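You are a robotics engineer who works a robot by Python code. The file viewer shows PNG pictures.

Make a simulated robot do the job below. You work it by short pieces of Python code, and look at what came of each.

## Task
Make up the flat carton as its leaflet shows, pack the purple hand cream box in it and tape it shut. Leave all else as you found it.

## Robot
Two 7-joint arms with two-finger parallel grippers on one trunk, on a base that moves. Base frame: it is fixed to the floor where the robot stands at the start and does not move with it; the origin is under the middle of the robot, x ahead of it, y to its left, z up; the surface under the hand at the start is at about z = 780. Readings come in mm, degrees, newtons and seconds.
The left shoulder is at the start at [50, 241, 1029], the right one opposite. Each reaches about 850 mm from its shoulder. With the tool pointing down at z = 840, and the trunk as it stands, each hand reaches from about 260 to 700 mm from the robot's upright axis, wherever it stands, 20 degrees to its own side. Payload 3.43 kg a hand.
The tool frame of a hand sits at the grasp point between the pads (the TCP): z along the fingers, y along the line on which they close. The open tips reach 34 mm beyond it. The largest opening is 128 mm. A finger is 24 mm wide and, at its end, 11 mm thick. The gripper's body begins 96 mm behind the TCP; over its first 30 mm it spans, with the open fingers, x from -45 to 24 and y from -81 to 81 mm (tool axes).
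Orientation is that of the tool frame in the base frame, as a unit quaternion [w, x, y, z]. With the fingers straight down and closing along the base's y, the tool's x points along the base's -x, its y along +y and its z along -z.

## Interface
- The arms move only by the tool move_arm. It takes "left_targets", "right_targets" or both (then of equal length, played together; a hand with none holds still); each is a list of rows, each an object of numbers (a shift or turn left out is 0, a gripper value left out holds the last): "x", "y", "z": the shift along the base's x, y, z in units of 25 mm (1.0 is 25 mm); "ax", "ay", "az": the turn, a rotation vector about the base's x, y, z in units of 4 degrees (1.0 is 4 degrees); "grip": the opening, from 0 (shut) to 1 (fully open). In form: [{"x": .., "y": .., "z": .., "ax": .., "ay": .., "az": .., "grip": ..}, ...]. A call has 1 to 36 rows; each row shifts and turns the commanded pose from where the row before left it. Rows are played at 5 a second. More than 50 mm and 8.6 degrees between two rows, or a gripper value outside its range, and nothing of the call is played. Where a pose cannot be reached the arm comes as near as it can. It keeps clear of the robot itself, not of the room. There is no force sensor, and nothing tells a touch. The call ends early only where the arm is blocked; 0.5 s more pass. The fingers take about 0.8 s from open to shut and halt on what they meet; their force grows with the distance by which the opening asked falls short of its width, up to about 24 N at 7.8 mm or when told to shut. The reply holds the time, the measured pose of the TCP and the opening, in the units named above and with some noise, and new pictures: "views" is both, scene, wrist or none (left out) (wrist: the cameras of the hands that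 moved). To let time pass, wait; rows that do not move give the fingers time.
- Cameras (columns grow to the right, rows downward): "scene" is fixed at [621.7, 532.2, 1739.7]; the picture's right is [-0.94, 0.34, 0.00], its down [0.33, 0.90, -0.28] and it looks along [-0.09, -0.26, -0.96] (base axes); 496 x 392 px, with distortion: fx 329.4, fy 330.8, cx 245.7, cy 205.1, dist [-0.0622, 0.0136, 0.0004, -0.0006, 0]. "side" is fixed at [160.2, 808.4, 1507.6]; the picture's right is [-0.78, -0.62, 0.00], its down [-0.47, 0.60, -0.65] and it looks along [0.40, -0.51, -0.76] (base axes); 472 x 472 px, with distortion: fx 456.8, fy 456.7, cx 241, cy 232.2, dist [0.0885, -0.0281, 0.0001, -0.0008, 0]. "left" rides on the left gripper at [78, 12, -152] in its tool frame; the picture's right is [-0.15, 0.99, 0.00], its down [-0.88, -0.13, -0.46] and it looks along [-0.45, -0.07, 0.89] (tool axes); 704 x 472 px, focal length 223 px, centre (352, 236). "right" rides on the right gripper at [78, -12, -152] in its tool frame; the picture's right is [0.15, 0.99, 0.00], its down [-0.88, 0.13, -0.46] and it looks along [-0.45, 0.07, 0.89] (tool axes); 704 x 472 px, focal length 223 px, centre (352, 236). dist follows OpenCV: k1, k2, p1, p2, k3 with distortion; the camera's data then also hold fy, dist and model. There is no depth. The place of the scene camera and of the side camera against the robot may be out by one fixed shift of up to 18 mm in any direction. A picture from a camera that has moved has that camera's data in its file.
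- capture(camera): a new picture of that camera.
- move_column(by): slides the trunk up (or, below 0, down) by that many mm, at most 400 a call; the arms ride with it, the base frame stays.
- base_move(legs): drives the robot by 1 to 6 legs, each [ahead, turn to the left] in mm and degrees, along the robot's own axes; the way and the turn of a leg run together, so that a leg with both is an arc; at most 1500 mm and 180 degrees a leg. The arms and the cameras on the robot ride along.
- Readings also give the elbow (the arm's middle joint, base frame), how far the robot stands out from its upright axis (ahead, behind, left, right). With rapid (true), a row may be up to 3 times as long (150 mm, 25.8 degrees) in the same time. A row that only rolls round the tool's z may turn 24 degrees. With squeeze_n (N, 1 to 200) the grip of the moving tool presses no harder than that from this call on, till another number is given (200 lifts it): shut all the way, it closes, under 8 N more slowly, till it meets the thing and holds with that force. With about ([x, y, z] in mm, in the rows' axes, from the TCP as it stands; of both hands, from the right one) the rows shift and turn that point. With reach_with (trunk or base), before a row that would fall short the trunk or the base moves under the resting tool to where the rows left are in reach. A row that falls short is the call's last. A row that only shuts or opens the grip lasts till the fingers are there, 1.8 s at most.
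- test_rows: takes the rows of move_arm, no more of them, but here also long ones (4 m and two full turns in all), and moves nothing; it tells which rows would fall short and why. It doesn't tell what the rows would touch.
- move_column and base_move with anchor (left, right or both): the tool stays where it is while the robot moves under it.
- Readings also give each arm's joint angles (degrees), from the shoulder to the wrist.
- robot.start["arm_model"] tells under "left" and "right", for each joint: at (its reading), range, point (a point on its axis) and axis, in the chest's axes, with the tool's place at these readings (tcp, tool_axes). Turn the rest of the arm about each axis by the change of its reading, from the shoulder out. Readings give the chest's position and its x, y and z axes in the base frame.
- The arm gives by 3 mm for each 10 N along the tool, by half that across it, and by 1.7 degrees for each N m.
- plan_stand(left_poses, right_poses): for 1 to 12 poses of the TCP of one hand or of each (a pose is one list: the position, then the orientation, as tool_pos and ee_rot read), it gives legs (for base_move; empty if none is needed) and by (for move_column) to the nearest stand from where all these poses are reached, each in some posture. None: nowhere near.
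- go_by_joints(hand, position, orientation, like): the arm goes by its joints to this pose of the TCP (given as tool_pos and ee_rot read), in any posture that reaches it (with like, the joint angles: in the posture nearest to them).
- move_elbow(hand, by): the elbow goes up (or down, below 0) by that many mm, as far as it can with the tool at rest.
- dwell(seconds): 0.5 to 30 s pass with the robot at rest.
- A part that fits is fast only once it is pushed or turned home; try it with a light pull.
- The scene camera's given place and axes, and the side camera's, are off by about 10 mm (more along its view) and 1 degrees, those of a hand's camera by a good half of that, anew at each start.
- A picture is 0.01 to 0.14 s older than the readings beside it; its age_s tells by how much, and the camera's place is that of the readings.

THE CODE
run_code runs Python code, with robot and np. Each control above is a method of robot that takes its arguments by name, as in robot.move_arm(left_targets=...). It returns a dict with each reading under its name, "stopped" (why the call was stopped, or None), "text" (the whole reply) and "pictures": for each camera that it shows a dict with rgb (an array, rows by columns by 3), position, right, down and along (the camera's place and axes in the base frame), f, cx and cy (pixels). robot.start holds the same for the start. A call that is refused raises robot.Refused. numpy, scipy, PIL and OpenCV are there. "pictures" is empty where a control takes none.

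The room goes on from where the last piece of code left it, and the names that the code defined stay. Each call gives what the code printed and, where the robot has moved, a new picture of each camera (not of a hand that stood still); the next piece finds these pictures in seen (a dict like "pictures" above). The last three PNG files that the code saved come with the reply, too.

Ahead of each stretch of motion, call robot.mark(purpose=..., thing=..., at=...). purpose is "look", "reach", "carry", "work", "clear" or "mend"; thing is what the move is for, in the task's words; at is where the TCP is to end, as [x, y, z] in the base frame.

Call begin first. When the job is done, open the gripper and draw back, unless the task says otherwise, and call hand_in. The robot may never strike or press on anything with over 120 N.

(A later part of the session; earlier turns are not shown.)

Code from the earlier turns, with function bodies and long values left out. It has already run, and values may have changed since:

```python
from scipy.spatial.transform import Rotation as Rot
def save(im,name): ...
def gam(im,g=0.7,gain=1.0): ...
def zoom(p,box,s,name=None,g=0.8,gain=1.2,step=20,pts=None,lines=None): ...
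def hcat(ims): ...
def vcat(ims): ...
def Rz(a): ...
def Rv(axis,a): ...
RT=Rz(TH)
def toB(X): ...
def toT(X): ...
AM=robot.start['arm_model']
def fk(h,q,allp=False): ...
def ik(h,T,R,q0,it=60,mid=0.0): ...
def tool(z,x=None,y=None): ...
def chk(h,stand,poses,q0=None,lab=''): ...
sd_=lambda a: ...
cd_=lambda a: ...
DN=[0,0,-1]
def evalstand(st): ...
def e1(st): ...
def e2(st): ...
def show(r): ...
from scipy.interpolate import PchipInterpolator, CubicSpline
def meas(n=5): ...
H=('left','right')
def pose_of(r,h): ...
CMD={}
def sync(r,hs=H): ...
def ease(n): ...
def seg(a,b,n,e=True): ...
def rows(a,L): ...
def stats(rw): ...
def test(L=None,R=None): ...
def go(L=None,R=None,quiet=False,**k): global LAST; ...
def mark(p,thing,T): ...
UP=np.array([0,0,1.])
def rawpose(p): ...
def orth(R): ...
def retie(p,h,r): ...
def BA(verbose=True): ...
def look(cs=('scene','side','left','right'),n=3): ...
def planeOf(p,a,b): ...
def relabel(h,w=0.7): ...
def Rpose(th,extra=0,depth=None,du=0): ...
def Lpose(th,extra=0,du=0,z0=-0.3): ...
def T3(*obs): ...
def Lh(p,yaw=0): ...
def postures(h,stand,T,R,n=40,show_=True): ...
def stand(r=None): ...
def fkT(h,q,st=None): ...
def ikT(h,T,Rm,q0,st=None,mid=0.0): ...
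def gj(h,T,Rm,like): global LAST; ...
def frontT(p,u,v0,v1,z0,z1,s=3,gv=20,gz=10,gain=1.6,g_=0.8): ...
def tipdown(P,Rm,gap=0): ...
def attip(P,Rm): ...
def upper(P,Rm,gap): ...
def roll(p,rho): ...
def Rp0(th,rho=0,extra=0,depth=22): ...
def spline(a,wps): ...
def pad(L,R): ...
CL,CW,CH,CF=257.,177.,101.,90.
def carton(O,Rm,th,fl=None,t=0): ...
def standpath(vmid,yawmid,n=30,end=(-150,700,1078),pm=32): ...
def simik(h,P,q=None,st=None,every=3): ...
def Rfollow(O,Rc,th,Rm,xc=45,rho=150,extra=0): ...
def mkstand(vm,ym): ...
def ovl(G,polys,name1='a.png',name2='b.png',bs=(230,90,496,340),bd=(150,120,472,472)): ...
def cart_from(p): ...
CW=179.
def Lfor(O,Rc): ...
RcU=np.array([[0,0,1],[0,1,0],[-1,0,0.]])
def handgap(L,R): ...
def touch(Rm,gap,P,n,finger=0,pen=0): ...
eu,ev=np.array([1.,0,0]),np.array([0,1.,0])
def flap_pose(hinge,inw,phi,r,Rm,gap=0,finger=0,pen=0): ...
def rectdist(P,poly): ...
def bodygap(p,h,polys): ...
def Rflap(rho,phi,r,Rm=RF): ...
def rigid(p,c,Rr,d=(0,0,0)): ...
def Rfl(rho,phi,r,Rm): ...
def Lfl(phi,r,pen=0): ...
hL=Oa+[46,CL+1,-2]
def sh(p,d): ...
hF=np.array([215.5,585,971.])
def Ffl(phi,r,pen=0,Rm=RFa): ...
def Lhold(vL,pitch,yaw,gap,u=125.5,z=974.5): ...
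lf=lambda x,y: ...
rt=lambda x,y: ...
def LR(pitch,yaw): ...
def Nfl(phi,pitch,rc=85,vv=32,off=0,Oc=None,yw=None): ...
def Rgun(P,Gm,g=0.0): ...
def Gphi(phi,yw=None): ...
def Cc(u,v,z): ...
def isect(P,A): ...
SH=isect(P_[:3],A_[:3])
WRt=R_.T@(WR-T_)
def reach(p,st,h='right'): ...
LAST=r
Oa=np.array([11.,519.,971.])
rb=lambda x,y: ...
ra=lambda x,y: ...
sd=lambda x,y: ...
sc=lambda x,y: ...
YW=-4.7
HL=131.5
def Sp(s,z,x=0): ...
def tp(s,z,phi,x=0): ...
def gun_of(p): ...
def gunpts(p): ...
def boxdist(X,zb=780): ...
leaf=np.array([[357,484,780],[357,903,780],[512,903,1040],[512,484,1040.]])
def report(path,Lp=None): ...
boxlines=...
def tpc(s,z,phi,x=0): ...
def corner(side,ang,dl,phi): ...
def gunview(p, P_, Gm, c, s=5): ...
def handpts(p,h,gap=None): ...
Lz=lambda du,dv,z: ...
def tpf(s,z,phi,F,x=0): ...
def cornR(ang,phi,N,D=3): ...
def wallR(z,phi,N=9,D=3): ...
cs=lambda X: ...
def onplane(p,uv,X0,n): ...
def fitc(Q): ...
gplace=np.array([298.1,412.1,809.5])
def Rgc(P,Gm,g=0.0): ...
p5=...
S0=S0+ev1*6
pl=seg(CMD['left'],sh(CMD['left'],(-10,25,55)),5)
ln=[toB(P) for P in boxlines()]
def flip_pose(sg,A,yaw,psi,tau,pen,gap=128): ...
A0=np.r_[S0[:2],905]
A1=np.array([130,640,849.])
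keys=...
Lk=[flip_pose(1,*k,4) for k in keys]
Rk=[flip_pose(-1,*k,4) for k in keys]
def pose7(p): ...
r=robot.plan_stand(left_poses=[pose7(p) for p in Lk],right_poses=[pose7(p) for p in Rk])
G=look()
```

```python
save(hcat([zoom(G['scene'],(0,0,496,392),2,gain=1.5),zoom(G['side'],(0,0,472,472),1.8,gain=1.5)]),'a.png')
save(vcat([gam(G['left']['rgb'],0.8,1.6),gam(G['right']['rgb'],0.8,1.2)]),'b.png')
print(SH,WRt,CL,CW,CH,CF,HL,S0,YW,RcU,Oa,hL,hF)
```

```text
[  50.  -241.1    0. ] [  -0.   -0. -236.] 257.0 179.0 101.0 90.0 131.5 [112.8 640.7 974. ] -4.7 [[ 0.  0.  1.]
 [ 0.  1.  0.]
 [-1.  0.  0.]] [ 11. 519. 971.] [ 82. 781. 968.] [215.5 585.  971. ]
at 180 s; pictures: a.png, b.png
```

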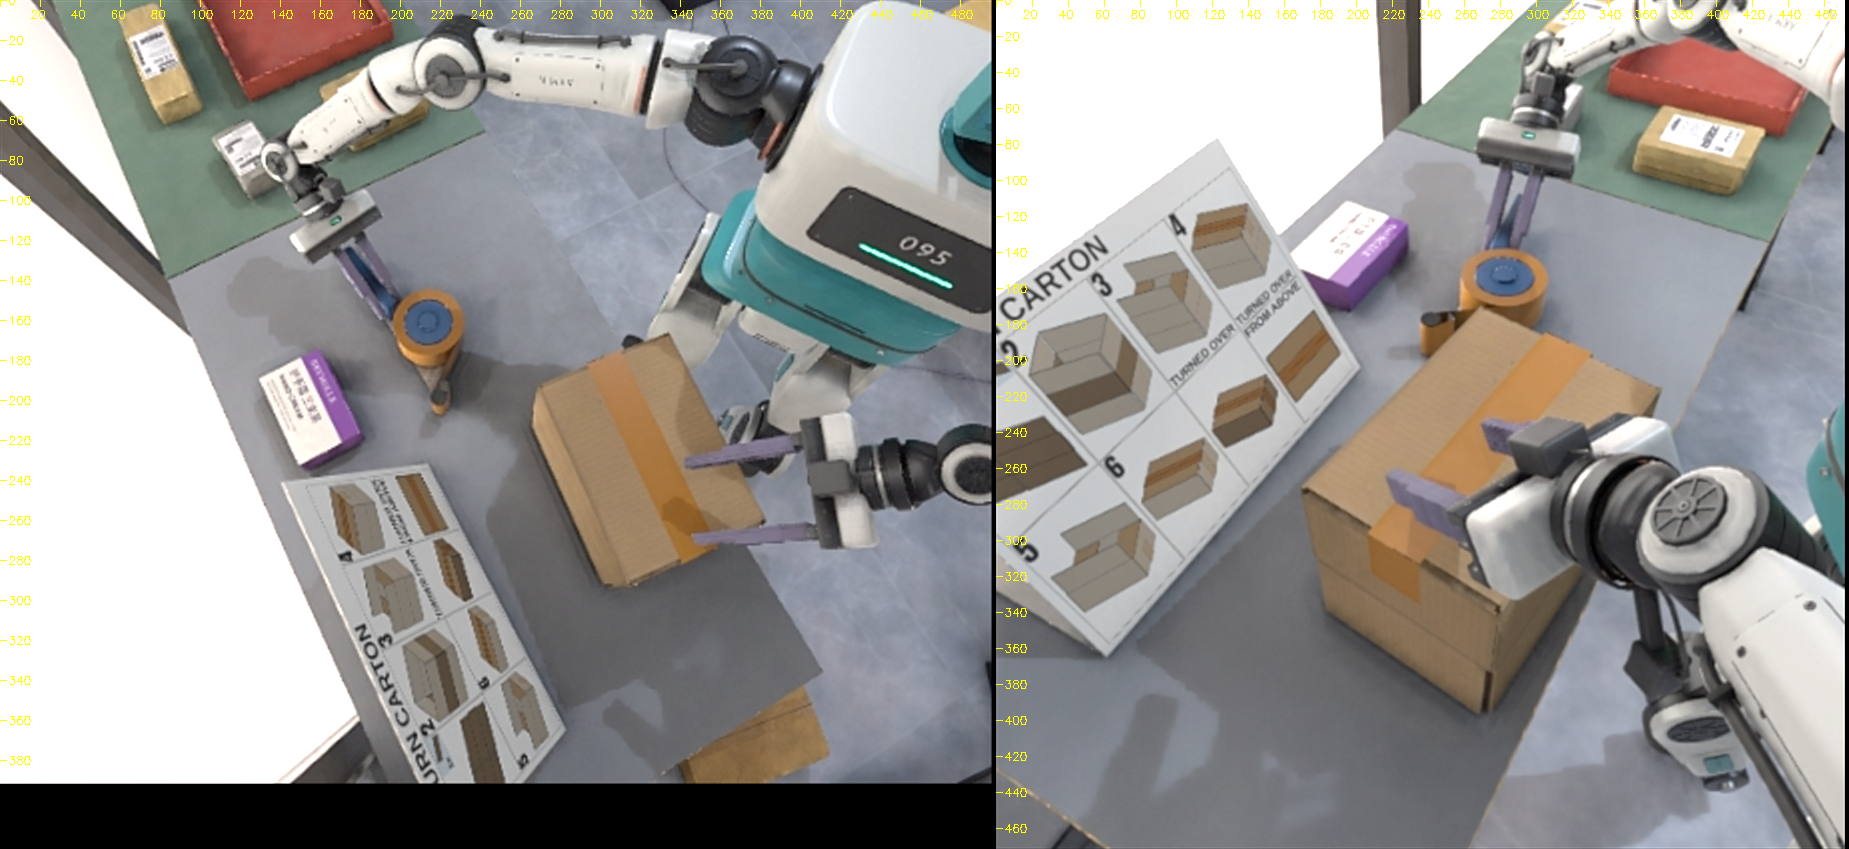

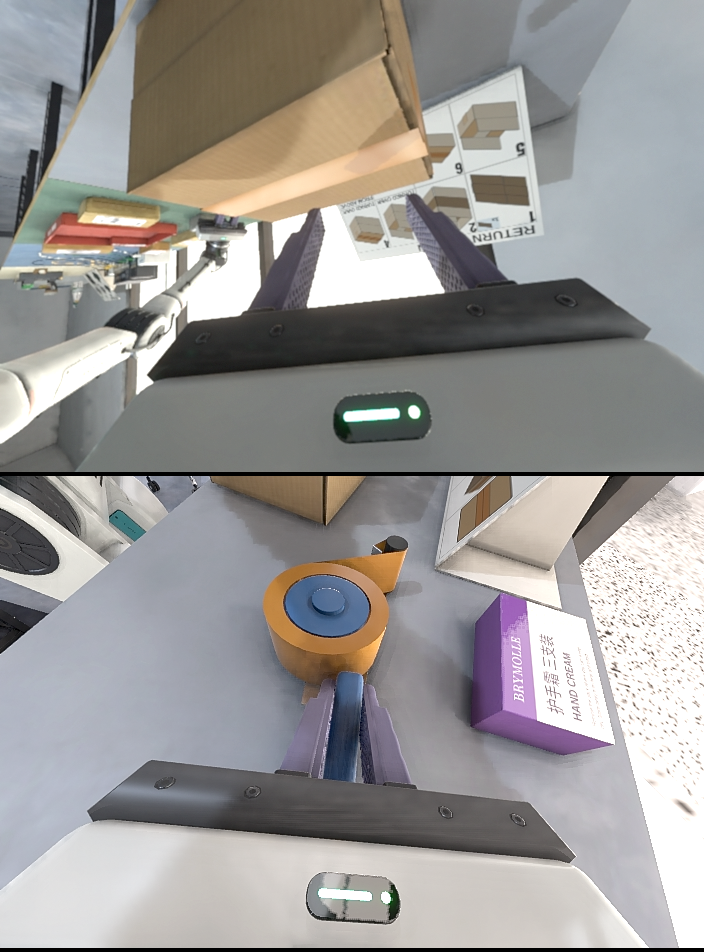

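```python
def flipP(keys,pen=4.5):
    return [flip_pose(1,*k,pen) for k in keys],[flip_pose(-1,*k,pen) for k in keys]
Lk,Rk=flipP(keys)
print(Lk[0],Rk[0])
def simpath(h,start,K,st,q,n=10):
    out=[];a=start
    for k in K:
        for p in seg(a,k,n,False):
            q,e=ikT(h,p[0],p[1],q,st,mid=0.05)
        Rc=Rz(st[2]); el=Rc@fk(h,q,True)[2][3]+[st[0],st[1],st[3]]
        print('  ',h,np.round(k[0]),np.round(q).astype(int),'e%.1f'%e,'el',np.round(el),'reach %.0f'%reach(k,st,h)); a=k
    return q
for hd,zc in ((20,1100),(15,1100),(15,1178),(10,1100)):
    st=(-288.4,529.4,hd,zc); print(st)
    Rmid=(np.array([200,330,960.]),Rv(Rk[0][1][:,2],-90)@Rk[0][1],1)
    simpath('right',CMD['right'],[sh(CMD['right'],[0,0,60]),Rmid]+Rk,st,np.array(LAST['right_joint angles']))
    simpath('left',CMD['left'],Lk,st,np.array(LAST['left_joint angles']))
print(AM['left']['range'])
print(LAST['text'])
```

```text
(array([126.2, 803. , 913.8]), array([[ 0. ,  1. , -0.1],
       [ 0.3, -0.1, -1. ],
       [-1. ,  0. , -0.3]]), 1.0) (array([ 99.5, 478.4, 913.8]), array([[-0. , -1. ,  0.1],
       [-0.3,  0.1,  1. ],
       [-1. ,  0. , -0.3]]), 1.0)
(-288.4, 529.4, 20, 1100)
   right [304. 214. 878.] [  81   72  -93   46  -36   96 -109] e0.0 el [  46.   88. 1080.] reach 577
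   right [200. 330. 960.] [ 74 102 -92 103  -9  61 -12] e0.0 el [ -92.   17. 1111.] reach 411
   right [ 99. 478. 914.] [ 55  96 -87 133   0  25  61] e0.0 el [ -64.   24. 1110.] reach 279
   right [109. 478. 970.] [ 64 101 -89 136   9  25  29] e0.0 el [ -85.   19. 1117.] reach 263
   right [119. 479. 965.] [ 69  93 -99 126  17  39 -42] e0.0 el [ -53.   28. 1097.] reach 312
   right [133. 478. 920.] [ 66  87 -94 117  -1  43 -87] e0.0 el [ -25.   40. 1085.] reach 352
   right [130. 477. 858.] [  57   86  -93  118   -1   33 -123] e0.0 el [ -21.   42. 1076.] reach 348
   left [126. 803. 914.] [  98   30 -138   60 -164  -88 -123] e0.0 el [-114. 1000. 1125.] reach 549
   left [126. 802. 970.] [ 101   39 -130   70 -164  -82 -147] e0.1 el [-153. 1030. 1136.] reach 522
   left [131. 801. 965.] [  81   17 -109   21 -164 -115 -172] e99.1 el [ -70.  943. 1045.] reach 549
   left [133. 802. 920.] [  82    9 -109    8 -164 -115 -172] e299.4 el [ -47.  907. 1052.] reach 563
   left [130. 803. 858.] [  84    3 -124    2 -164 -115 -172] e414.4 el [ -34.  877. 1059.] reach 552
(-288.4, 529.4, 15, 1100)
   right [304. 214. 878.] [  83   62  -95   39  -36   98 -110] e0.0 el [  48.   97. 1078.] reach 588
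   right [200. 330. 960.] [ 80  93 -94 100 -11  60  -9] e0.0 el [ -94.   10. 1098.] reach 422
   right [ 99. 478. 914.] [ 66  88 -94 130 -10  24  73] e0.0 el [ -72.   18. 1087.] reach 293
   right [109. 478. 970.] [ 66  92 -89 133   1  24  38] e0.0 el [ -88.   12. 1096.] reach 278
   right [119. 479. 965.] [ 61  85 -88 123  12  38 -36] e0.0 el [ -59.   23. 1078.] reach 326
   right [133. 478. 920.] [ 58  79 -83 114  -7  43 -79] e0.0 el [ -35.   36. 1061.] reach 367
   right [130. 477. 858.] [  48   78  -80  115  -13   34 -111] e0.0 el [ -39.   37. 1048.] reach 362
   left [126. 803. 914.] [ 102   38 -142   67 -164  -85 -125] e0.0 el [-107. 1014. 1138.] reach 530
   left [126. 802. 970.] [ 105   47 -135   77 -164  -79 -149] e0.0 el [-149. 1041. 1145.] reach 503
   left [131. 801. 965.] [  81   25 -108   27 -164 -115 -172] e108.3 el [ -58.  960. 1047.] reach 530
   left [133. 802. 920.] [  81   21 -103   20 -164 -115 -172] e304.5 el [ -43.  939. 1050.] reach 544
   left [130. 803. 858.] [  84    7 -124    2 -164 -115 -172] e419.0 el [ -12.  877. 1057.] reach 534
(-288.4, 529.4, 15, 1178)
   right [304. 214. 878.] [  71   42  -84    2  -44  108 -127] e5.4 el [  94.  182. 1099.] reach 603
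   right [200. 330. 960.] [ 68  88 -97  95  -5  59 -24] e0.0 el [ -69.   19. 1164.] reach 443
   right [ 99. 478. 914.] [ 58  81 -99 121   6  25  46] e0.0 el [ -44.   32. 1138.] reach 334
   right [109. 478. 970.] [ 51  85 -88 126  14  26  13] e0.0 el [ -63.   22. 1149.] reach 313
   right [119. 479. 965.] [ 42  78 -80 114  13  41 -47] e0.0 el [ -44.   36. 1118.] reach 365
   right [133. 478. 920.] [ 40  72 -74 105  -9  45 -88] e0.0 el [ -28.   50. 1095.] reach 404
   right [130. 477. 858.] [  30   70  -68  104  -15   37 -119] e0.0 el [ -38.   53. 1073.] reach 407
   left [126. 803. 914.] [  90   34 -140   58 -164  -86 -131] e0.0 el [ -89. 1000. 1162.] reach 554
   left [126. 802. 970.] [  94   44 -133   70 -164  -80 -156] e0.0 el [-128. 1032. 1179.] reach 523
   left [131. 801. 965.] [  72   20 -110   17 -164 -115 -172] e125.6 el [ -54.  933. 1079.] reach 555
   left [133. 802. 920.] [  75   11 -114    2 -164 -115 -172] e326.8 el [ -28.  890. 1090.] reach 570
   left [130. 803. 858.] [  78    7 -130    2 -164 -115 -172] e440.9 el [ -17.  873. 1103.] reach 565
(-288.4, 529.4, 10, 1100)
   right [304. 214. 878.] [  84   50  -97   28  -35  101 -112] e0.0 el [  52.  117. 1074.] reach 601
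   right [200. 330. 960.] [ 83  84 -97  97 -12  60  -7] e0.0 el [ -95.    7. 1091.] reach 434
   right [ 99. 478. 914.] [  75   80 -101  127  -13   24   77] e0.0 el [ -76.   16. 1077.] reach 309
   right [109. 478. 970.] [ 68  83 -88 130  -6  23  46] e0.0 el [ -92.    9. 1080.] reach 294
   right [119. 479. 965.] [ 51  77 -74 120   2  37 -25] e0.0 el [ -73.   21. 1048.] reach 342
   right [133. 478. 920.] [ 49  70 -69 110 -19  45 -68] e0.0 el [ -52.   37. 1024.] reach 383
   right [130. 477. 858.] [ 40  69 -66 111 -28  37 -96] e0.0 el [ -63.   36. 1008.] reach 378
   left [126. 803. 914.] [ 107   45 -147   74 -164  -83 -127] e0.4 el [-100. 1023. 1149.] reach 512
   left [126. 802. 970.] [ 111   55 -141   83 -164  -78 -150] e0.0 el [-144. 1049. 1154.] reach 485
   left [131. 801. 965.] [  88   46 -114   57 -164  -99 -172] e116.6 el [ -92. 1022. 1085.] reach 513
   left [133. 802. 920.] [  79   31  -98   29 -164 -115 -172] e309.2 el [ -40.  964. 1044.] reach 526
   left [130. 803. 858.] [  84   12 -124    2 -164 -115 -172] e424.7 el [   9.  877. 1055.] reach 517
[[-66.0, 170.0], [-23.0, 147.0], [-147.0, 147.0], [2.0, 144.0], [-164.0, 164.0], [-115.0, 115.0], [-172.0, 172.0]]
time: 180.4
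left_tool_pos: [352.6, 523.1, 1044.0]
left_ee_rot: [0.441, 0.129, 0.886, -0.063]
left_finger_gap: 73.1
left_joint angles: [116.3, 31.6, -115.4, 126.5, -127.9, 28.4, -116.1]
left_elbow: [-44.0, 755.6, 1291.0]
right_tool_pos: [643.8, 50.1, 820.1]
right_ee_rot: [-0.348, 0.521, 0.737, 0.251]
right_finger_gap: 22.0
right_joint angles: [70.8, 78.2, -137.4, 37.5, 8.3, 88.6, -140.6]
right_elbow: [468.5, -37.1, 1139.1]
left joints allow a turn about the tool's z of: [100.0, -360.0]
right joints allow a turn about the tool's z of: [310.0, -30.0]
trunk travel left (down, up): [-350.0, 51.0]
robot x, y, heading: [9.8, 271.5, 43.8]
stands out: [482.0, 280.0, 455.0, 813.0]
chest position: [9.1, 271.4, 1177.7]
chest axes: [[0.7226, 0.6913, -0.0001], [-0.6913, 0.7226, 0.0002], [0.0002, 0.0, 1.0]]
at 180 s; pictures: none, as the robot has not moved
```

```python
def flip_pose(sg,A,yaw,psi,tau,pen,gap=128):
    Rc=Rz(yaw)@Rv(ev,psi)
    Rm=Rc@tool([0,-sg*cd_(tau),-sd_(tau)],x=UP)
    c=np.array(A,float)+Rc@np.array([0,sg*(HL+11.5*abs(sd_(tau))-pen),0])
    return (c-Rm[:,2]*34,Rm,gap/128)
keys=[(np.array([112.8,640.7,905.]),-4.7,0,8),(np.array([130,640,965]),-3,30,5),(np.array([150,640,965]),-2,90,-5),(np.array([140,640,915]),0,150,-15),(np.array([130.,640.,849.]),0,180,-20)]
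Lk,Rk=flipP(keys)
def rollseg(a,b,n,via):
    pass
for hd,zc in ((20,1100),(15,1100),(15,1140),(15,1178),(10,1100)):
    st=(-288.4,529.4,hd,zc); print(st)
    Rup=(np.array([260,230,900.]),CMD['right'][1],1)
    simpath('right',Rup,[Rup]+Rk,st,np.array(LAST['right_joint angles']))
    z=np.array([0.45,-0.75,-0.45]); 
    Rm0=tool(z,x=DN); Lmid=(np.array([110,830,1020.]),Rv(Rm0[:,2],-90)@Rm0,1)
    simpath('left',CMD['left'],[Lmid]+Lk,st,np.array(LAST['left_joint angles']),n=20)
```

```text
(-288.4, 529.4, 20, 1100)
   right [260. 230. 900.] [  87   84  -96   68  -37   90 -101] e0.0 el [  -4.   51. 1095.] reach 528
   right [100. 479. 910.] [  68   94 -105  130   14   30 -137] e0.0 el [ -57.   27. 1096.] reach 296
   right [123. 478. 968.] [ 66  94 -92 126   8  38 -90] e0.0 el [ -55.   27. 1100.] reach 312
   right [141. 478. 965.] [ 60  93 -91 126  23  36 -47] e0.0 el [ -50.   29. 1098.] reach 313
   right [136. 477. 923.] [ 50  94 -80 129   5  25  29] e0.0 el [ -53.   28. 1105.] reach 300
   right [130. 477. 861.] [ 46  87 -78 121 -15  30  72] e0.0 el [ -27.   39. 1079.] reach 336
   left [ 110.  830. 1020.] [  80   66  -72  105  -45   54 -144] e0.0 el [-286. 1081. 1081.] reach 404
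   left [126. 802. 910.] [  69   35  -81   55  -21   94 -103] e0.0 el [-147. 1012. 1010.] reach 560
   left [140. 802. 968.] [ 75  34 -84  53 -14  96 -69] e0.0 el [-133. 1009. 1034.] reach 565
   left [153. 802. 965.] [ 76  38 -90  59  -4  86 -14] e0.0 el [-151. 1024. 1037.] reach 551
   left [136. 803. 923.] [  82   46 -100   73   -9   72   45] e0.0 el [-182. 1047. 1063.] reach 516
   left [130. 803. 861.] [  79   39 -102   62  -17   79   72] e0.0 el [-152. 1026. 1047.] reach 543
(-288.4, 529.4, 15, 1100)
   right [260. 230. 900.] [  88   75  -97   64  -37   90 -101] e0.0 el [  -4.   52. 1093.] reach 539
   right [100. 479. 910.] [  59   86  -93  127    9   29 -130] e0.0 el [ -65.   21. 1078.] reach 309
   right [123. 478. 968.] [ 65  86 -88 123   3  37 -84] e0.0 el [ -59.   23. 1082.] reach 327
   right [141. 478. 965.] [ 63  85 -90 123  18  34 -41] e0.0 el [ -58.   24. 1078.] reach 327
   right [136. 477. 923.] [ 67  86 -93 126  -5  25  40] e0.0 el [ -61.   22. 1083.] reach 315
   right [130. 477. 861.] [ 68  79 -98 118 -17  30  76] e0.0 el [ -32.   37. 1069.] reach 350
   left [ 110.  830. 1020.] [  84   76  -78  109  -42   52 -145] e0.0 el [-287. 1085. 1094.] reach 386
   left [126. 802. 910.] [  70   45  -85   63  -17   90 -105] e0.0 el [-145. 1031. 1021.] reach 541
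   left [140. 802. 968.] [ 75  44 -86  61 -11  92 -70] e0.0 el [-133. 1029. 1041.] reach 545
   left [153. 802. 965.] [ 76  48 -92  66  -2  83 -15] e0.0 el [-149. 1040. 1045.] reach 532
   left [136. 803. 923.] [ 81  55 -99  79 -10  70  45] e0.0 el [-180. 1059. 1066.] reach 497
   left [130. 803. 861.] [  78   48 -101   70  -17   76   72] e0.0 el [-150. 1041. 1050.] reach 524
(-288.4, 529.4, 15, 1140)
   right [260. 230. 900.] [  81   73  -96   62  -36   87 -106] e0.0 el [   1.   56. 1121.] reach 545
   right [100. 479. 910.] [  43   82  -83  122   11   30 -137] e0.0 el [ -56.   27. 1097.] reach 331
   right [123. 478. 968.] [ 52  83 -82 119   4  38 -92] e0.0 el [ -51.   28. 1106.] reach 343
   right [141. 478. 965.] [ 52  82 -85 119  19  36 -47] e0.0 el [ -49.   30. 1101.] reach 345
   right [136. 477. 923.] [ 60  83 -93 122   3  25  27] e0.0 el [ -49.   28. 1109.] reach 333
   right [130. 477. 861.] [  64   76 -101  113  -11   30   65] e0.0 el [ -20.   45. 1096.] reach 370
   left [ 110.  830. 1020.] [  71   75  -71  110  -44   49 -149] e0.0 el [-289. 1085. 1115.] reach 385
   left [126. 802. 910.] [  63   42  -79   57  -22   92 -107] e0.0 el [-141. 1018. 1033.] reach 554
   left [140. 802. 968.] [ 69  41 -82  57 -15  94 -73] e0.0 el [-129. 1019. 1056.] reach 555
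   left [153. 802. 965.] [ 70  45 -89  62  -5  85 -18] e0.0 el [-145. 1031. 1060.] reach 544
   left [136. 803. 923.] [ 76  53 -99  75 -10  70  40] e0.0 el [-173. 1053. 1088.] reach 508
   left [130. 803. 861.] [  73   45 -101   65  -17   77   68] e0.0 el [-142. 1032. 1070.] reach 537
(-288.4, 529.4, 15, 1178)
   right [260. 230. 900.] [  75   71  -94   58  -35   85 -110] e0.0 el [   8.   63. 1145.] reach 552
   right [100. 479. 910.] [  29   78  -73  117    8   32 -139] e0.0 el [ -55.   33. 1106.] reach 355
   right [123. 478. 968.] [ 40  79 -74 115   3  39 -96] e0.0 el [ -47.   34. 1121.] reach 362
   right [141. 478. 965.] [ 41  78 -79 114  18  38 -51] e0.0 el [ -43.   36. 1116.] reach 366
   right [136. 477. 923.] [ 53  79 -91 117   8  26  17] e0.0 el [ -39.   36. 1130.] reach 353
   right [130. 477. 861.] [  60   72 -102  108   -5   31   56] e0.0 el [ -10.   55. 1117.] reach 392
   left [ 110.  830. 1020.] [  52   73  -54  109  -50   50 -151] e0.0 el [-290. 1080. 1121.] reach 388
   left [126. 802. 910.] [  55   37  -67   50  -32   96 -108] e0.0 el [-138.  997. 1037.] reach 569
   left [140. 802. 968.] [ 62  38 -73  51 -23  97 -74] e0.0 el [-126. 1004. 1063.] reach 567
   left [153. 802. 965.] [ 63  42 -81  56 -11  87 -19] e0.0 el [-141. 1017. 1068.] reach 557
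   left [136. 803. 923.] [ 68  50 -93  70 -13  72  38] e0.0 el [-170. 1044. 1097.] reach 522
   left [130. 803. 861.] [ 67  42 -97  58 -20  78  65] e0.0 el [-136. 1019. 1082.] reach 553
(-288.4, 529.4, 10, 1100)
   right [260. 230. 900.] [  88   65  -98   58  -36   91 -102] e0.0 el [  -4.   58. 1093.] reach 553
   right [100. 479. 910.] [  59   79  -90  124    1   28 -121] e0.0 el [ -77.   17. 1058.] reach 324
   right [123. 478. 968.] [ 69  77 -90 119  -1  37 -80] e0.0 el [ -65.   22. 1068.] reach 343
   right [141. 478. 965.] [ 69  77 -94 119  15  33 -36] e0.0 el [ -63.   22. 1066.] reach 343
   right [136. 477. 923.] [  78   77 -102  122   -6   25   42] e0.0 el [ -63.   22. 1077.] reach 331
   right [130. 477. 861.] [  75   71 -104  114  -17   31   78] e0.0 el [ -36.   37. 1065.] reach 367
   left [ 110.  830. 1020.] [  94   85  -88  113  -39   50 -147] e0.0 el [-288. 1086. 1104.] reach 369
   left [126. 802. 910.] [  72   55  -91   70  -12   86 -108] e0.0 el [-139. 1045. 1039.] reach 523
   left [140. 802. 968.] [ 76  53 -89  68  -8  89 -73] e0.0 el [-130. 1043. 1053.] reach 527
   left [153. 802. 965.] [ 76  57 -94  73   0  81 -17] e0.0 el [-146. 1052. 1054.] reach 514
   left [136. 803. 923.] [ 80  64 -98  84 -10  68  45] e0.0 el [-178. 1067. 1069.] reach 479
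   left [130. 803. 861.] [ 76  57 -99  76 -18  74  72] e0.0 el [-148. 1052. 1053.] reach 506
at 180 s; pictures: none, as the robot has not moved
```

```python
c=CMD['right']
a=sh(c,[0,0,-1.5]); b=(a[0],a[1],0.40)
up=(a[0]+[0,-4,50],a[1],0.5)
Rup=(np.array([268,250,905.]),Rot.from_rotvec(0.3*Rot.from_matrix(Rk[0][1]@a[1].T).as_rotvec()).as_matrix()@a[1],0.75)
mark('carry','tape gun',a[0]); go(R=[a],quiet=True)
P=[b]+spline(b,[up+(4,),Rup+(4,)])
test(R=P)
mark('clear','tape gun',Rup[0]); r=go(R=P)
G=look()
save(hcat([zoom(G['scene'],(100,100,400,340),3,gain=1.5,pts=[toB(gplace)]),zoom(G['side'],(150,60,472,420),2.2,gain=1.5,pts=[toB(gplace)])]),'a.png')
```

```text
left meas-cmd [-2.2 -2.2  4. ] [-0.3 -0.9 -0.2] gap 73.1
right meas-cmd [-0.3  1.   2.3] [ 0.8  0.  -0.3] gap 22.0
right 9 max 21 mm 3.6 deg
every row is in reach
t 184.4 stopped None
left T [  88.6  725.8 1044. ] z [0.72, -0.34, -0.6] x [-0.54, 0.26, -0.8] gap 73.1 q [ 116   32 -115  126 -129   28 -116] el [-266.6 1019.  1289.5]
right T [267.4 251.  907.5] z [-0.08, 0.86, -0.5] x [-0.07, 0.5, 0.86] gap 95.8 q [  81  102 -117   68  -14   81 -123] el [  28.9   80.9 1178.7]
base [-288.4  529.4 1180.7] hd 35.0
left meas-cmd [-2.3 -2.2  4. ] [-0.3 -0.9 -0.2] gap 73.1
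right meas-cmd [-0.6  1.   2.5] [ 0.1 -0.4 -0.2] gap 95.8
at 184 s; pictures: scene, right, side, a.png
```

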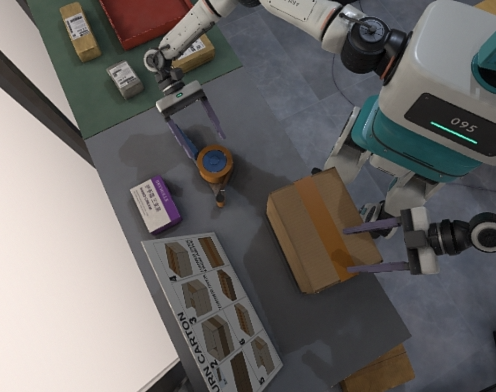

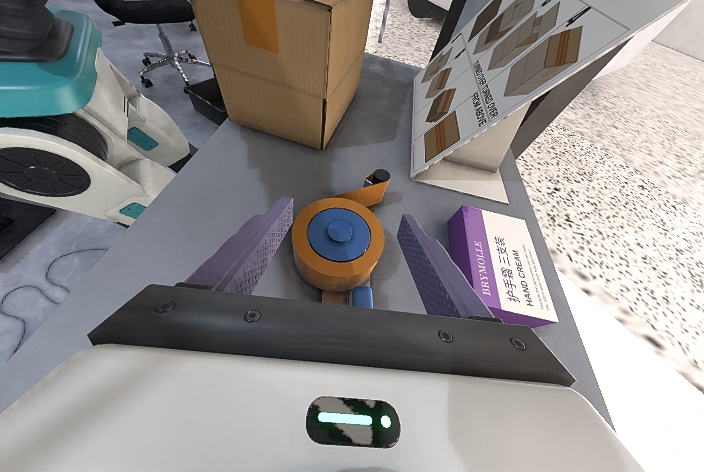

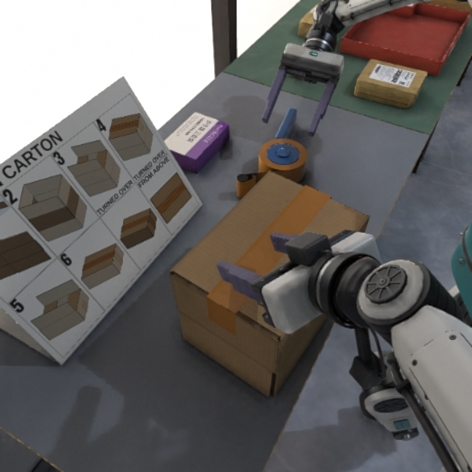

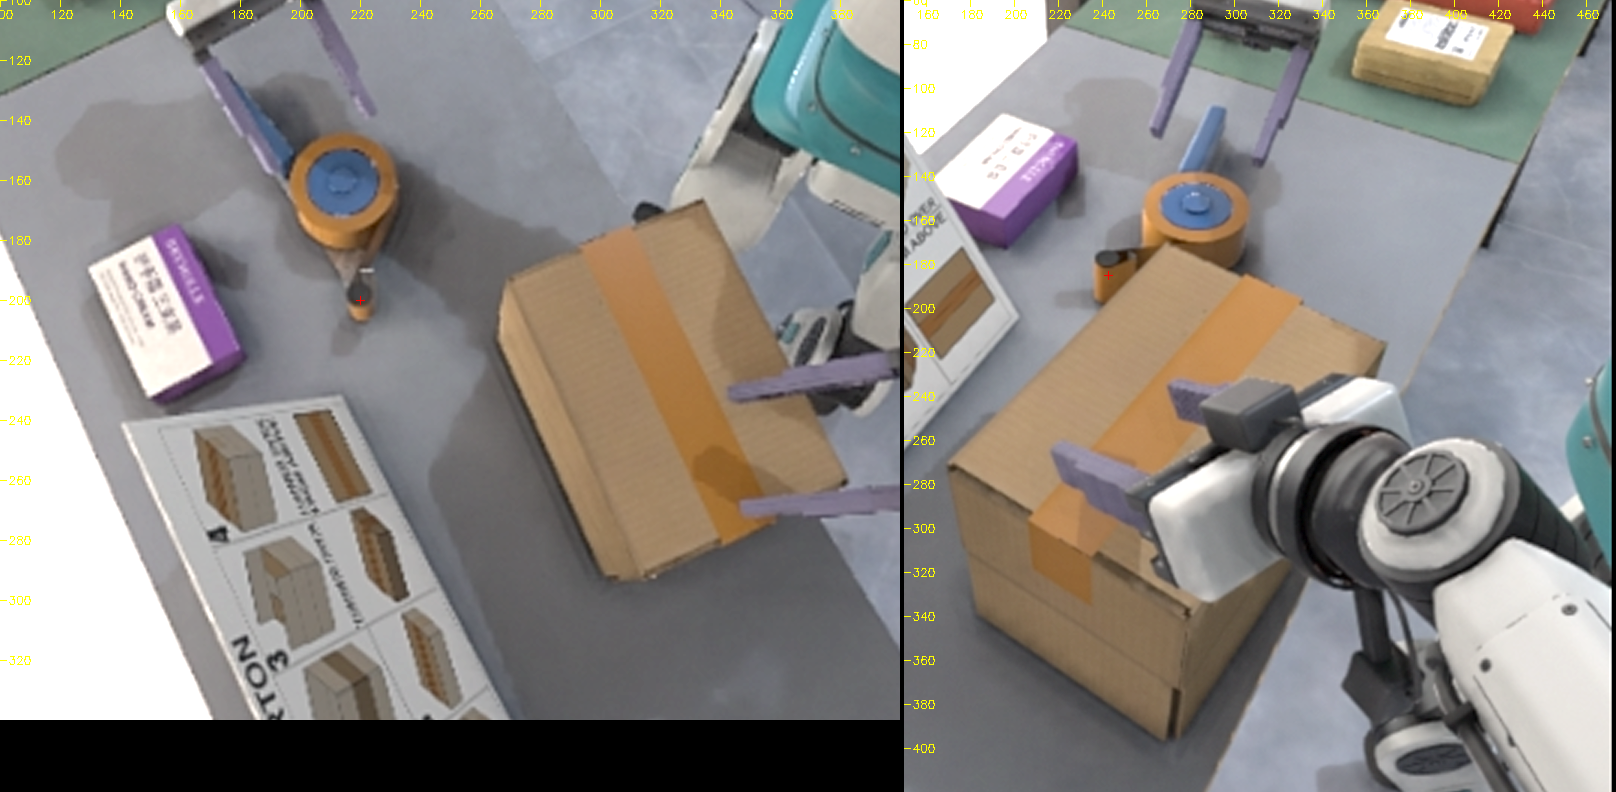

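```python
def cdist(P,C,Rc,half):
    d=np.abs((P-C)@Rc)-half
    return np.where((d>0).any(1),np.linalg.norm(np.maximum(d,0),axis=1),d.max(1))
def cartd(p,h): return cdist(handpts(p,h)[0],np.array([112.8,640.7,877.]),Rz(-4.7),np.array([95,133,98.])).min()
def rolled(z,ang):
    R0=tool(z,x=DN); return Rv(R0[:,2],ang)@R0
w1=(np.array([100,810,1045.]),rolled([0.66,-0.52,-0.54],-50),0.7)
w2=(np.array([112,850,1015.]),rolled([0.58,-0.70,-0.42],-120),0.9)
w3=(np.array([122,865,965.]),rolled([0.48,-0.82,-0.28],-180),1.0)
PL=spline(CMD['left'],[w1+(8,),w2+(9,),w3+(9,)])
print([int(cartd(p,'left')) for p in PL])
q=simik('left',PL)
test(L=PL)
```

```text
[32, 30, 29, 30, 35, 41, 46, 50, 52, 53, 52, 51, 49, 46, 44, 41, 38, 35, 31, 28, 24, 22, 20, 19, 19, 19]
[  94.  756. 1042.] [ 119   35 -122  122 -113   17 -121] 0.0
[  97.  792. 1044.] [ 114   42 -120  116  -70   16 -154] 0.0
[ 101.  816. 1044.] [ 105   46 -110  110  -55   23 -157] 0.0
[ 105.  832. 1037.] [  98   47 -105  104  -41   29 -154] 0.0
[ 109.  844. 1024.] [  92   47 -103   97  -29   34 -146] 0.0
[ 113.  852. 1010.] [  92   44 -105   91  -21   39 -135] 0.0
[117. 859. 991.] [  89   41 -107   82  -12   47 -123] 0.0
[121. 863. 973.] [  86   37 -109   74   -5   53 -112] 0.0
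left 26 max 13 mm 8.0 deg
every row is in reach
at 184 s; pictures: scene, side
```

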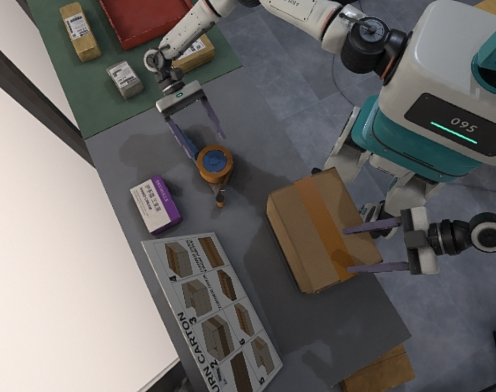

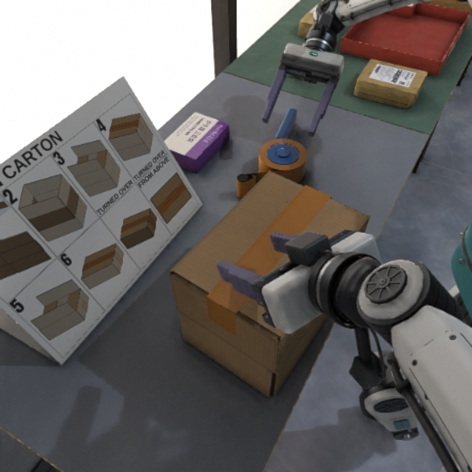

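```python
w1=(np.array([100,810,1050.]),rolled([0.60,-0.42,-0.68],-50),0.7)
w2=(np.array([112,852,1020.]),rolled([0.50,-0.64,-0.58],-120),0.9)
w3=(np.array([124,868,960.]),rolled([0.45,-0.84,-0.28],-180),1.0)
PL=spline(CMD['left'],[w1+(8,),w2+(9,),w3+(10,)])
print([int(cartd(p,'left')) for p in PL])
q=simik('left',PL)
Rpre=flip_pose(-1,*keys[0],-30)
PR=[CMD['right']]*8+spline(CMD['right'],[(np.array([150,380,918.]),Rot.from_rotvec(0.7*Rot.from_matrix(Rpre[1]@CMD['right'][1].T).as_rotvec()).as_matrix()@CMD['right'][1],1.0,11),Rpre+(8,)])
print([int(cartd(p,'right')) for p in PR], [int(handpts(p,'right')[0][:,2].min()) for p in PR])
simik('right',PR)
ok=test(L=PL,R=PR)
if ok:
    mark('reach','carton',Rpre[0]); r=go(L=PL,R=PR)
```

```text
[33, 31, 31, 34, 40, 47, 53, 57, 59, 60, 60, 60, 58, 56, 54, 51, 49, 46, 42, 37, 33, 30, 27, 25, 24, 24, 24]
[  94.  755. 1044.] [ 121   33 -121  122 -111   22 -120] 0.0
[  97.  792. 1049.] [ 122   36 -122  116  -76   21 -138] 0.0
[ 101.  816. 1049.] [ 116   40 -117  109  -60   29 -141] 0.0
[ 105.  833. 1042.] [ 110   41 -114  102  -48   34 -137] 0.0
[ 109.  846. 1029.] [ 105   42 -112   96  -37   38 -131] 0.0
[ 113.  854. 1015.] [ 100   40 -111   89  -28   44 -126] 0.0
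[118. 860. 995.] [  94   38 -110   80  -18   50 -120] 0.0
[121. 865. 974.] [  87   36 -109   71   -8   57 -113] 0.0
[124. 868. 960.] [  83   34 -108   66   -3   60 -107] 0.0
[221, 221, 221, 221, 221, 221, 221, 221, 213, 203, 191, 179, 166, 153, 139, 126, 112, 99, 88, 77, 67, 58, 50, 43, 37, 32, 28] [876, 876, 876, 876, 876, 876, 876, 876, 877, 879, 880, 883, 885, 887, 890, 892, 894, 895, 896, 895, 892, 889, 886, 883, 881, 878, 877]
[268. 250. 905.] [  81  101 -117   67  -13   82 -124] 0.0
[268. 250. 905.] [  81  101 -117   67  -13   82 -124] 0.0
[261. 257. 906.] [  81  102 -117   70  -13   80 -123] 0.0
[231. 290. 910.] [  81  108 -118   83  -11   73 -123] 0.0
[194. 331. 915.] [  82  113 -121   96   -8   65 -126] 0.0
[159. 370. 918.] [  84  117 -127  107   -4   58 -130] 0.0
[134. 400. 917.] [  86  119 -133  113   -1   53 -135] 0.0
[111. 427. 913.] [  91  119 -141  118    1   48 -141] 0.0
[ 97. 445. 910.] [  94  119 -147  121    4   45 -146] 0.0
left 27 max 13 mm 7.4 deg
right 27 max 19 mm 1.9 deg
every row is in reach
t 190.3 stopped None
left T [124.5 866.9 963.2] z [0.45, -0.84, -0.3] x [0.14, -0.26, 0.95] gap 126.1 q [  84   35 -107   68   -5   59 -105] el [-265.5 1037.  1143.2]
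right T [ 96.2 445.8 911.1] z [0.09, 0.99, -0.14] x [0.01, 0.14, 0.99] gap 125.8 q [  93  120 -146  122    4   45 -145] el [ -68.6   52.3 1156.8]
base [-288.4  529.4 1177.8] hd 35.0
left meas-cmd [ 0.5 -1.1  3.2] [0.9 0.3 0.1] gap 126.1
right meas-cmd [-0.5  1.3  1.4] [ 0.1 -0.2 -0.4] gap 125.8
at 190 s; pictures: scene, right, left, side
```

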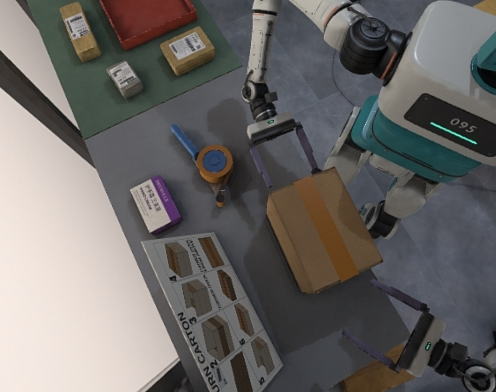

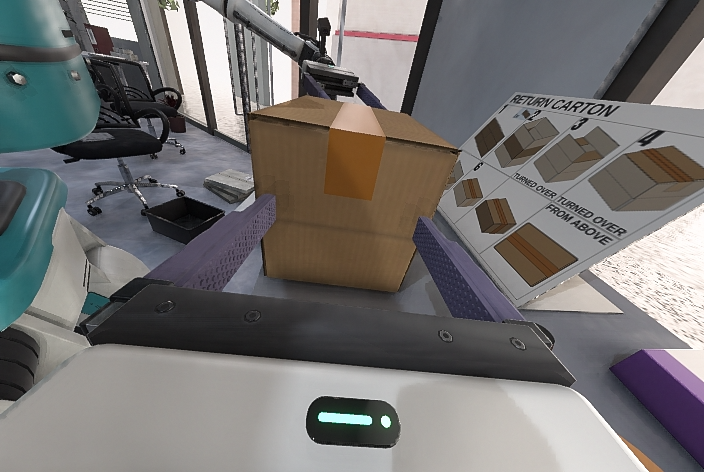

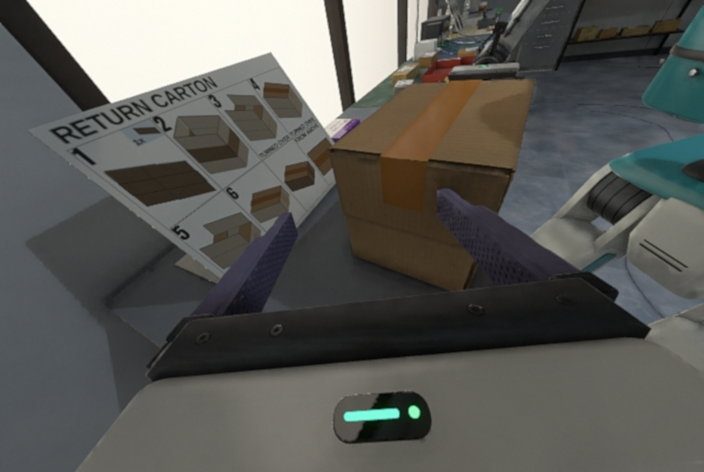

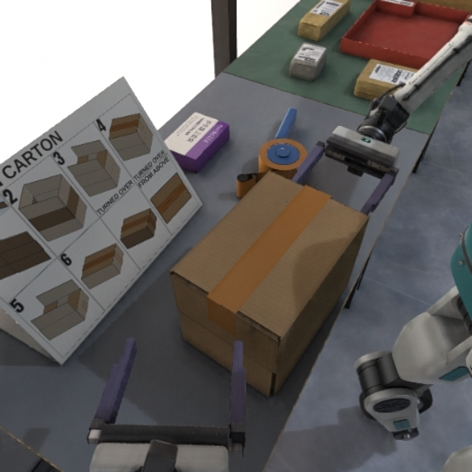

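```python
mark('reach','carton',CMD['left'][0])
r=robot.base_move(legs=[[0,-20]],anchor='both'); LAST=r; show(r); print(r['text'][:300])
for h in H:
    T,Rm=pose_of(r,h); print(h,T-CMD[h][0],np.degrees(Rot.from_matrix(Rm@CMD[h][1].T).as_rotvec()))
G=look()
def boxl(C,Rc,h=(92.5,131.5),z=(0,-104,-194)):
    cs_=np.array([[-h[0],-h[1]],[h[0],-h[1]],[h[0],h[1]],[-h[0],h[1]],[-h[0],-h[1]]])
    out=[np.c_[cs_,np.full(5,k)]@Rc.T+C for k in z]
    out+=[np.array([[*c,z[0]],[*c,z[-1]]])@Rc.T+C for c in cs_[:4]]
    return out
ln=[toB(P) for P in boxl(S0,Rz(YW))]
save(hcat([zoom(G['right'],(220,70,490,310),3.4,lines=ln,gain=1.3),zoom(G['left'],(300,60,570,300),3.4,lines=ln,gain=1.9)]),'a.png')
```

```text
t 193.9 stopped None
left T [121.6 868.4 963.8] z [0.45, -0.84, -0.3] x [0.14, -0.27, 0.95] gap 126.1 q [  82   70 -106   91   -7   51 -107] el [-258.8 1082.8 1155.1]
right T [ 95.8 447.4 912.1] z [0.08, 0.99, -0.14] x [0.01, 0.14, 0.99] gap 125.8 q [  92   78 -144  115   30   42 -159] el [ -26.3   39.7 1165.8]
base [-291.9  526.7 1179.5] hd 15.0
time: 193.9
left_tool_pos: [363.2, 669.1, 963.8]
left_ee_rot: [0.262, 0.721, -0.36, 0.531]
left_finger_gap: 126.1
left_joint angles: [81.7, 69.9, -106.2, 91.3, -7.0, 50.6, -107.3]
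left_elbow: [-45.5, 822.9, 1155.1]
right_tool_pos: [402.0, 249.1, 912.1]
right_ee_rot: [-0.481, 0.514, 0.551, 0.448]
rig
left [-2.4  0.4  3.8] [1.  0.3 0.2]
right [-0.9  2.8  2.4] [ 0.2  0.  -0.1]
at 194 s; pictures: scene, side, a.png
```

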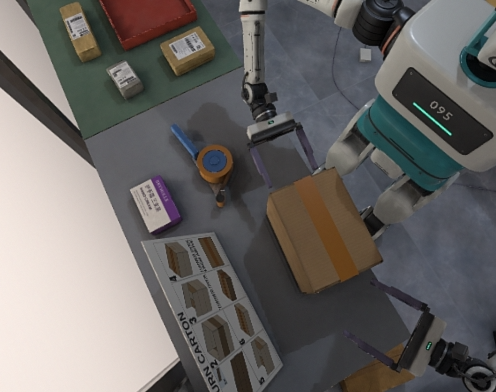

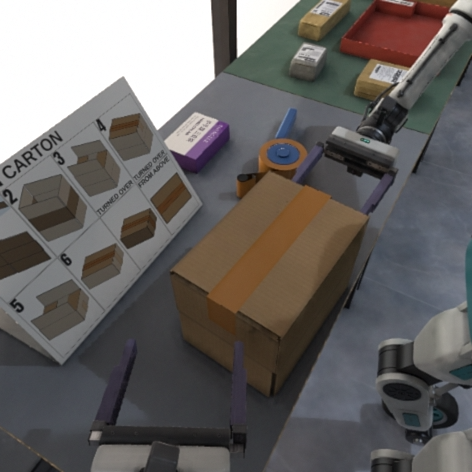

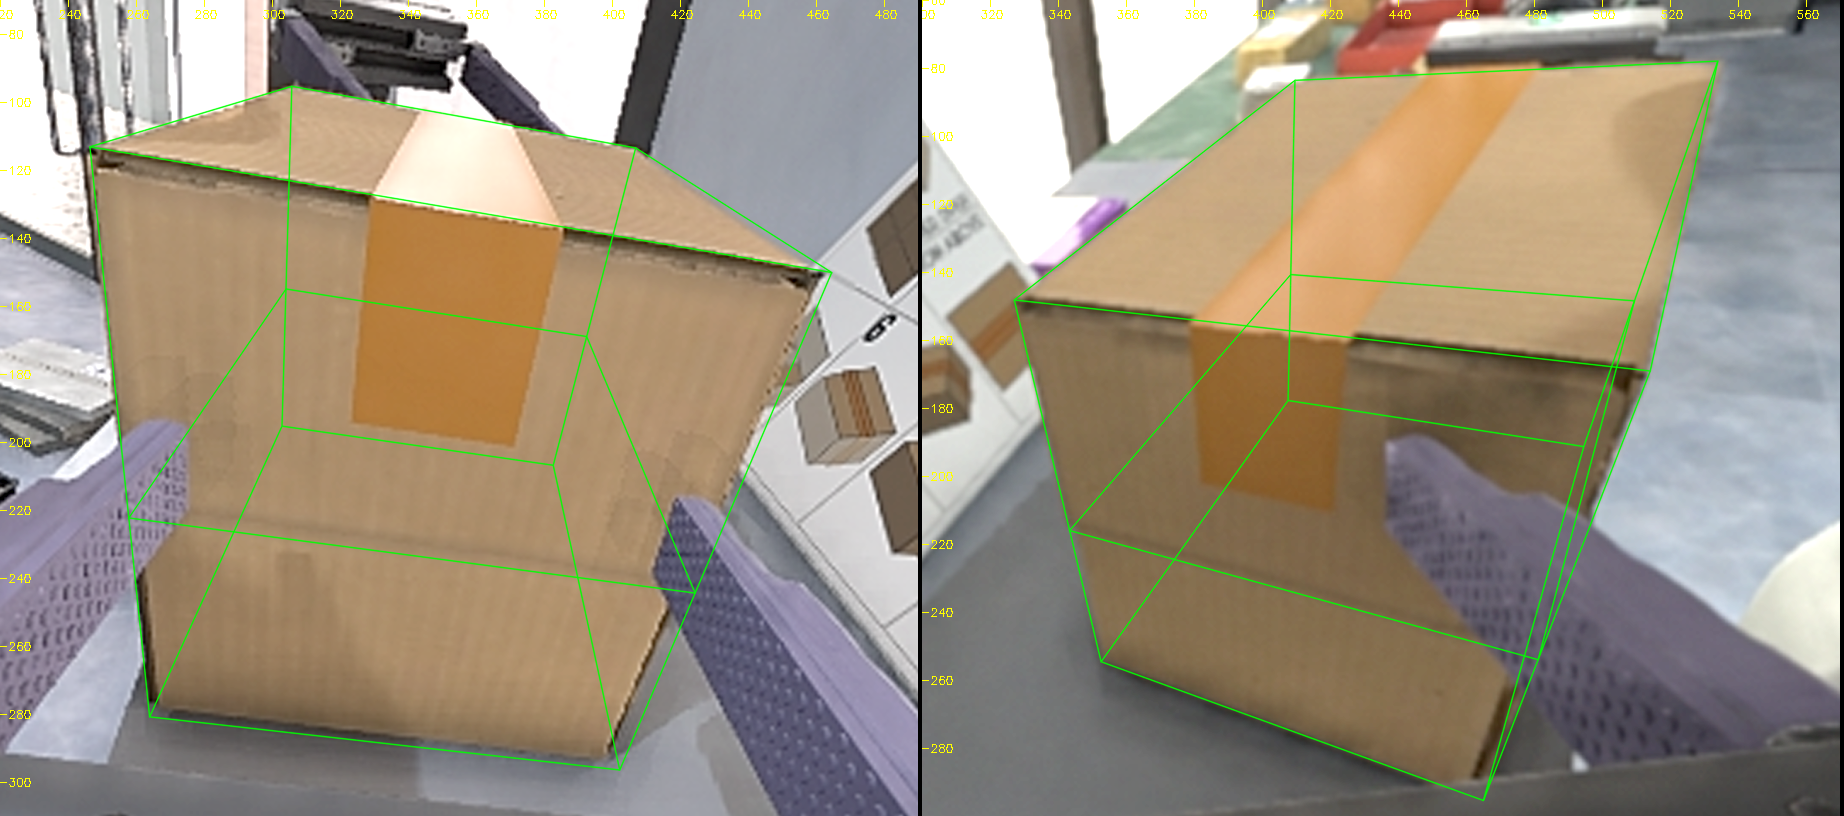

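```python
sync(LAST)
FK=np.array([ # n, u,v,z,yaw,psi,tau,pen
 [0,112.8,640.7,905,-4.7,0,8,5],
 [4,117,640,930,-4.5,0,8,5],
 [10,132,634,962,-3.6,28,4,5],
 [18,140,620,962,-2,90,-6,5.2],
 [26,128,605,915,-0.5,150,-15,5.5],
 [31,121,599,866,0,177,-19.5,5.5],
 [34,120,598,853,0,180,-20,5.5]])
FI=PchipInterpolator(FK[:,0],FK[:,1:])
def fp(sg,n,dp=0):
    x=FI(n); return flip_pose(sg,x[:3],x[3],x[4],x[5],x[6]+dp)
def cpts(n):
    x=FI(n); Rc=Rz(x[3])@Rv(ev,x[4])
    return np.array([[a,b,c] for a,c in ((-92.5,69),(92.5,69),(-100,-125),(100,-125)) for b in (-135,135)])@Rc.T+x[:3]
Lpre=fp(1,0,-20); Rpre=fp(-1,0,-20)
wL=(np.array([128,850,925.]),Rot.from_rotvec(0.65*Rot.from_matrix(Lpre[1]@CMD['left'][1].T).as_rotvec()).as_matrix()@CMD['left'][1],1.0)
PL=spline(CMD['left'],[wL+(5,),Lpre+(5,)]); PR=seg(CMD['right'],Rpre,10)
print([int(cartd(p,'left')) for p in PL])
FL=[fp(1,n) for n in range(35)]; FR=[fp(-1,n) for n in range(35)]
for n in range(0,35,2):
    c=cpts(n); print(n,np.round(FI(n)),'zmin %.0f u %.0f..%.0f'%(c[:,2].min(),c[:,0].min(),c[:,0].max()),'hand zmin',int(handpts(FL[n],'left')[0][:,2].min()),int(handpts(FR[n],'right')[0][:,2].min()),'leaf',int(rectdist(handpts(FL[n],'left')[0],leaf).min()))
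simik('left',PL+FL,every=4); simik('right',PR+FR,every=4)
test(L=PL+FL,R=PR+FR)
```

```text
[24, 25, 26, 27, 27, 25, 22, 18, 15, 13]
0 [113. 641. 905.  -5.   0.   8.   5.] zmin 780 u 2..224 hand zmin 877 877 leaf 182
2 [114. 640. 918.  -5.   0.   8.   5.] zmin 793 u 4..225 hand zmin 890 890 leaf 187
4 [117. 640. 930.  -4.   0.   8.   5.] zmin 805 u 7..227 hand zmin 902 902 leaf 192
6 [122. 639. 943.  -4.   5.   7.   5.] zmin 811 u 2..229 hand zmin 912 912 leaf 192
8 [127. 637. 956.  -4.  16.   6.   5.] zmin 809 u -12..244 hand zmin 918 918 leaf 188
10 [132. 634. 962.  -4.  28.   4.   5.] zmin 805 u -23..254 hand zmin 909 909 leaf 185
12 [135. 631. 962.  -3.  41.   2.   5.] zmin 802 u -30..257 hand zmin 892 892 leaf 183
14 [137. 628. 962.  -3.  57.  -1.   5.] zmin 810 u -28..252 hand zmin 878 878 leaf 186
16 [139. 624. 962.  -2.  74.  -3.   5.] zmin 831 u -14..237 hand zmin 872 872 leaf 199
18 [140. 620. 962.  -2.  90.  -6.   5.] zmin 862 u 10..214 hand zmin 875 875 leaf 196
20 [139. 616. 957.  -2. 106.  -8.   5.] zmin 850 u -12..234 hand zmin 875 875 leaf 197
22 [135. 612. 946.  -1. 121. -11.   5.] zmin 831 u -26..245 hand zmin 875 875 leaf 202
24 [132. 608. 931.  -1. 137. -13.   5.] zmin 817 u -29..248 hand zmin 871 871 leaf 202
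26 [128. 605. 915.  -0. 150. -15.   6.] zmin 809 u -22..244 hand zmin 865 865 leaf 203
28 [125. 602. 895.  -0. 163. -17.   6.] zmin 802 u -8..234 hand zmin 848 848 leaf 199
30 [122. 600. 874.  -0. 174. -19.   6.] zmin 796 u 10..221 hand zmin 833 833 leaf 183
32 [121. 599. 861.   0. 178. -20.   6.] zmin 789 u 17..217 hand zmin 823 823 leaf 177
34 [120. 598. 853.   0. 180. -20.   6.] zmin 784 u 20..220 hand zmin 816 816 leaf 173
[127. 854. 931.] [  75   53 -105   66   -4   76 -116] 0.0
[128. 831. 914.] [  72   40 -105   49   -4   93 -120] 0.0
[127. 802. 916.] [  72   38 -105   51   -5   92 -120] 0.0
[131. 801. 941.] [  75   39 -105   54   -4   91 -116] 0.0
[142. 796. 963.] [  77   36 -108   50    1   94  -95] 0.0
[145. 790. 962.] [  76   36 -112   50    8   94  -71] 0.0
[143. 783. 962.] [  79   40 -117   61   15   85  -42] 0.0
[136. 776. 955.] [  86   44 -126   72   18   74  -15] 0.0
[127. 768. 929.] [  92   43 -135   78   19   67   11] 0.0
[121. 763. 894.] [  94   37 -143   74   21   67   34] 0.0
[120. 760. 868.] [  91   32 -146   69   21   70   43] 0.0
[ 97. 452. 911.] [  91   77 -144  116   31   41 -160] 0.0
[ 98. 458. 910.] [  90   76 -143  116   33   41 -161] 0.0
[100. 479. 916.] [  89   73 -140  117   37   38 -163] 0.0
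[107. 478. 941.] [  96   75 -143  119   33   36 -155] 0.0
[121. 474. 963.] [ 103   73 -147  116   32   43 -130] 0.0
[128. 469. 962.] [  99   71 -147  112   37   50 -108] 0.0
[131. 461. 962.] [  98   74 -147  114   41   49  -80] 0.0
[128. 453. 955.] [ 100   79 -147  118   38   41  -47] 0.0
[123. 445. 929.] [ 101   81 -147  118   28   34   -9] 0.0
[121. 439. 894.] [ 100   77 -147  114   18   34   25] 0.0
[120. 436. 868.] [  97   72 -147  109   19   37   34] 0.0
left 47 max 20 mm 8.4 deg
right 47 max 20 mm 8.3 deg
every row is in reach
at 194 s; pictures: scene, side
```

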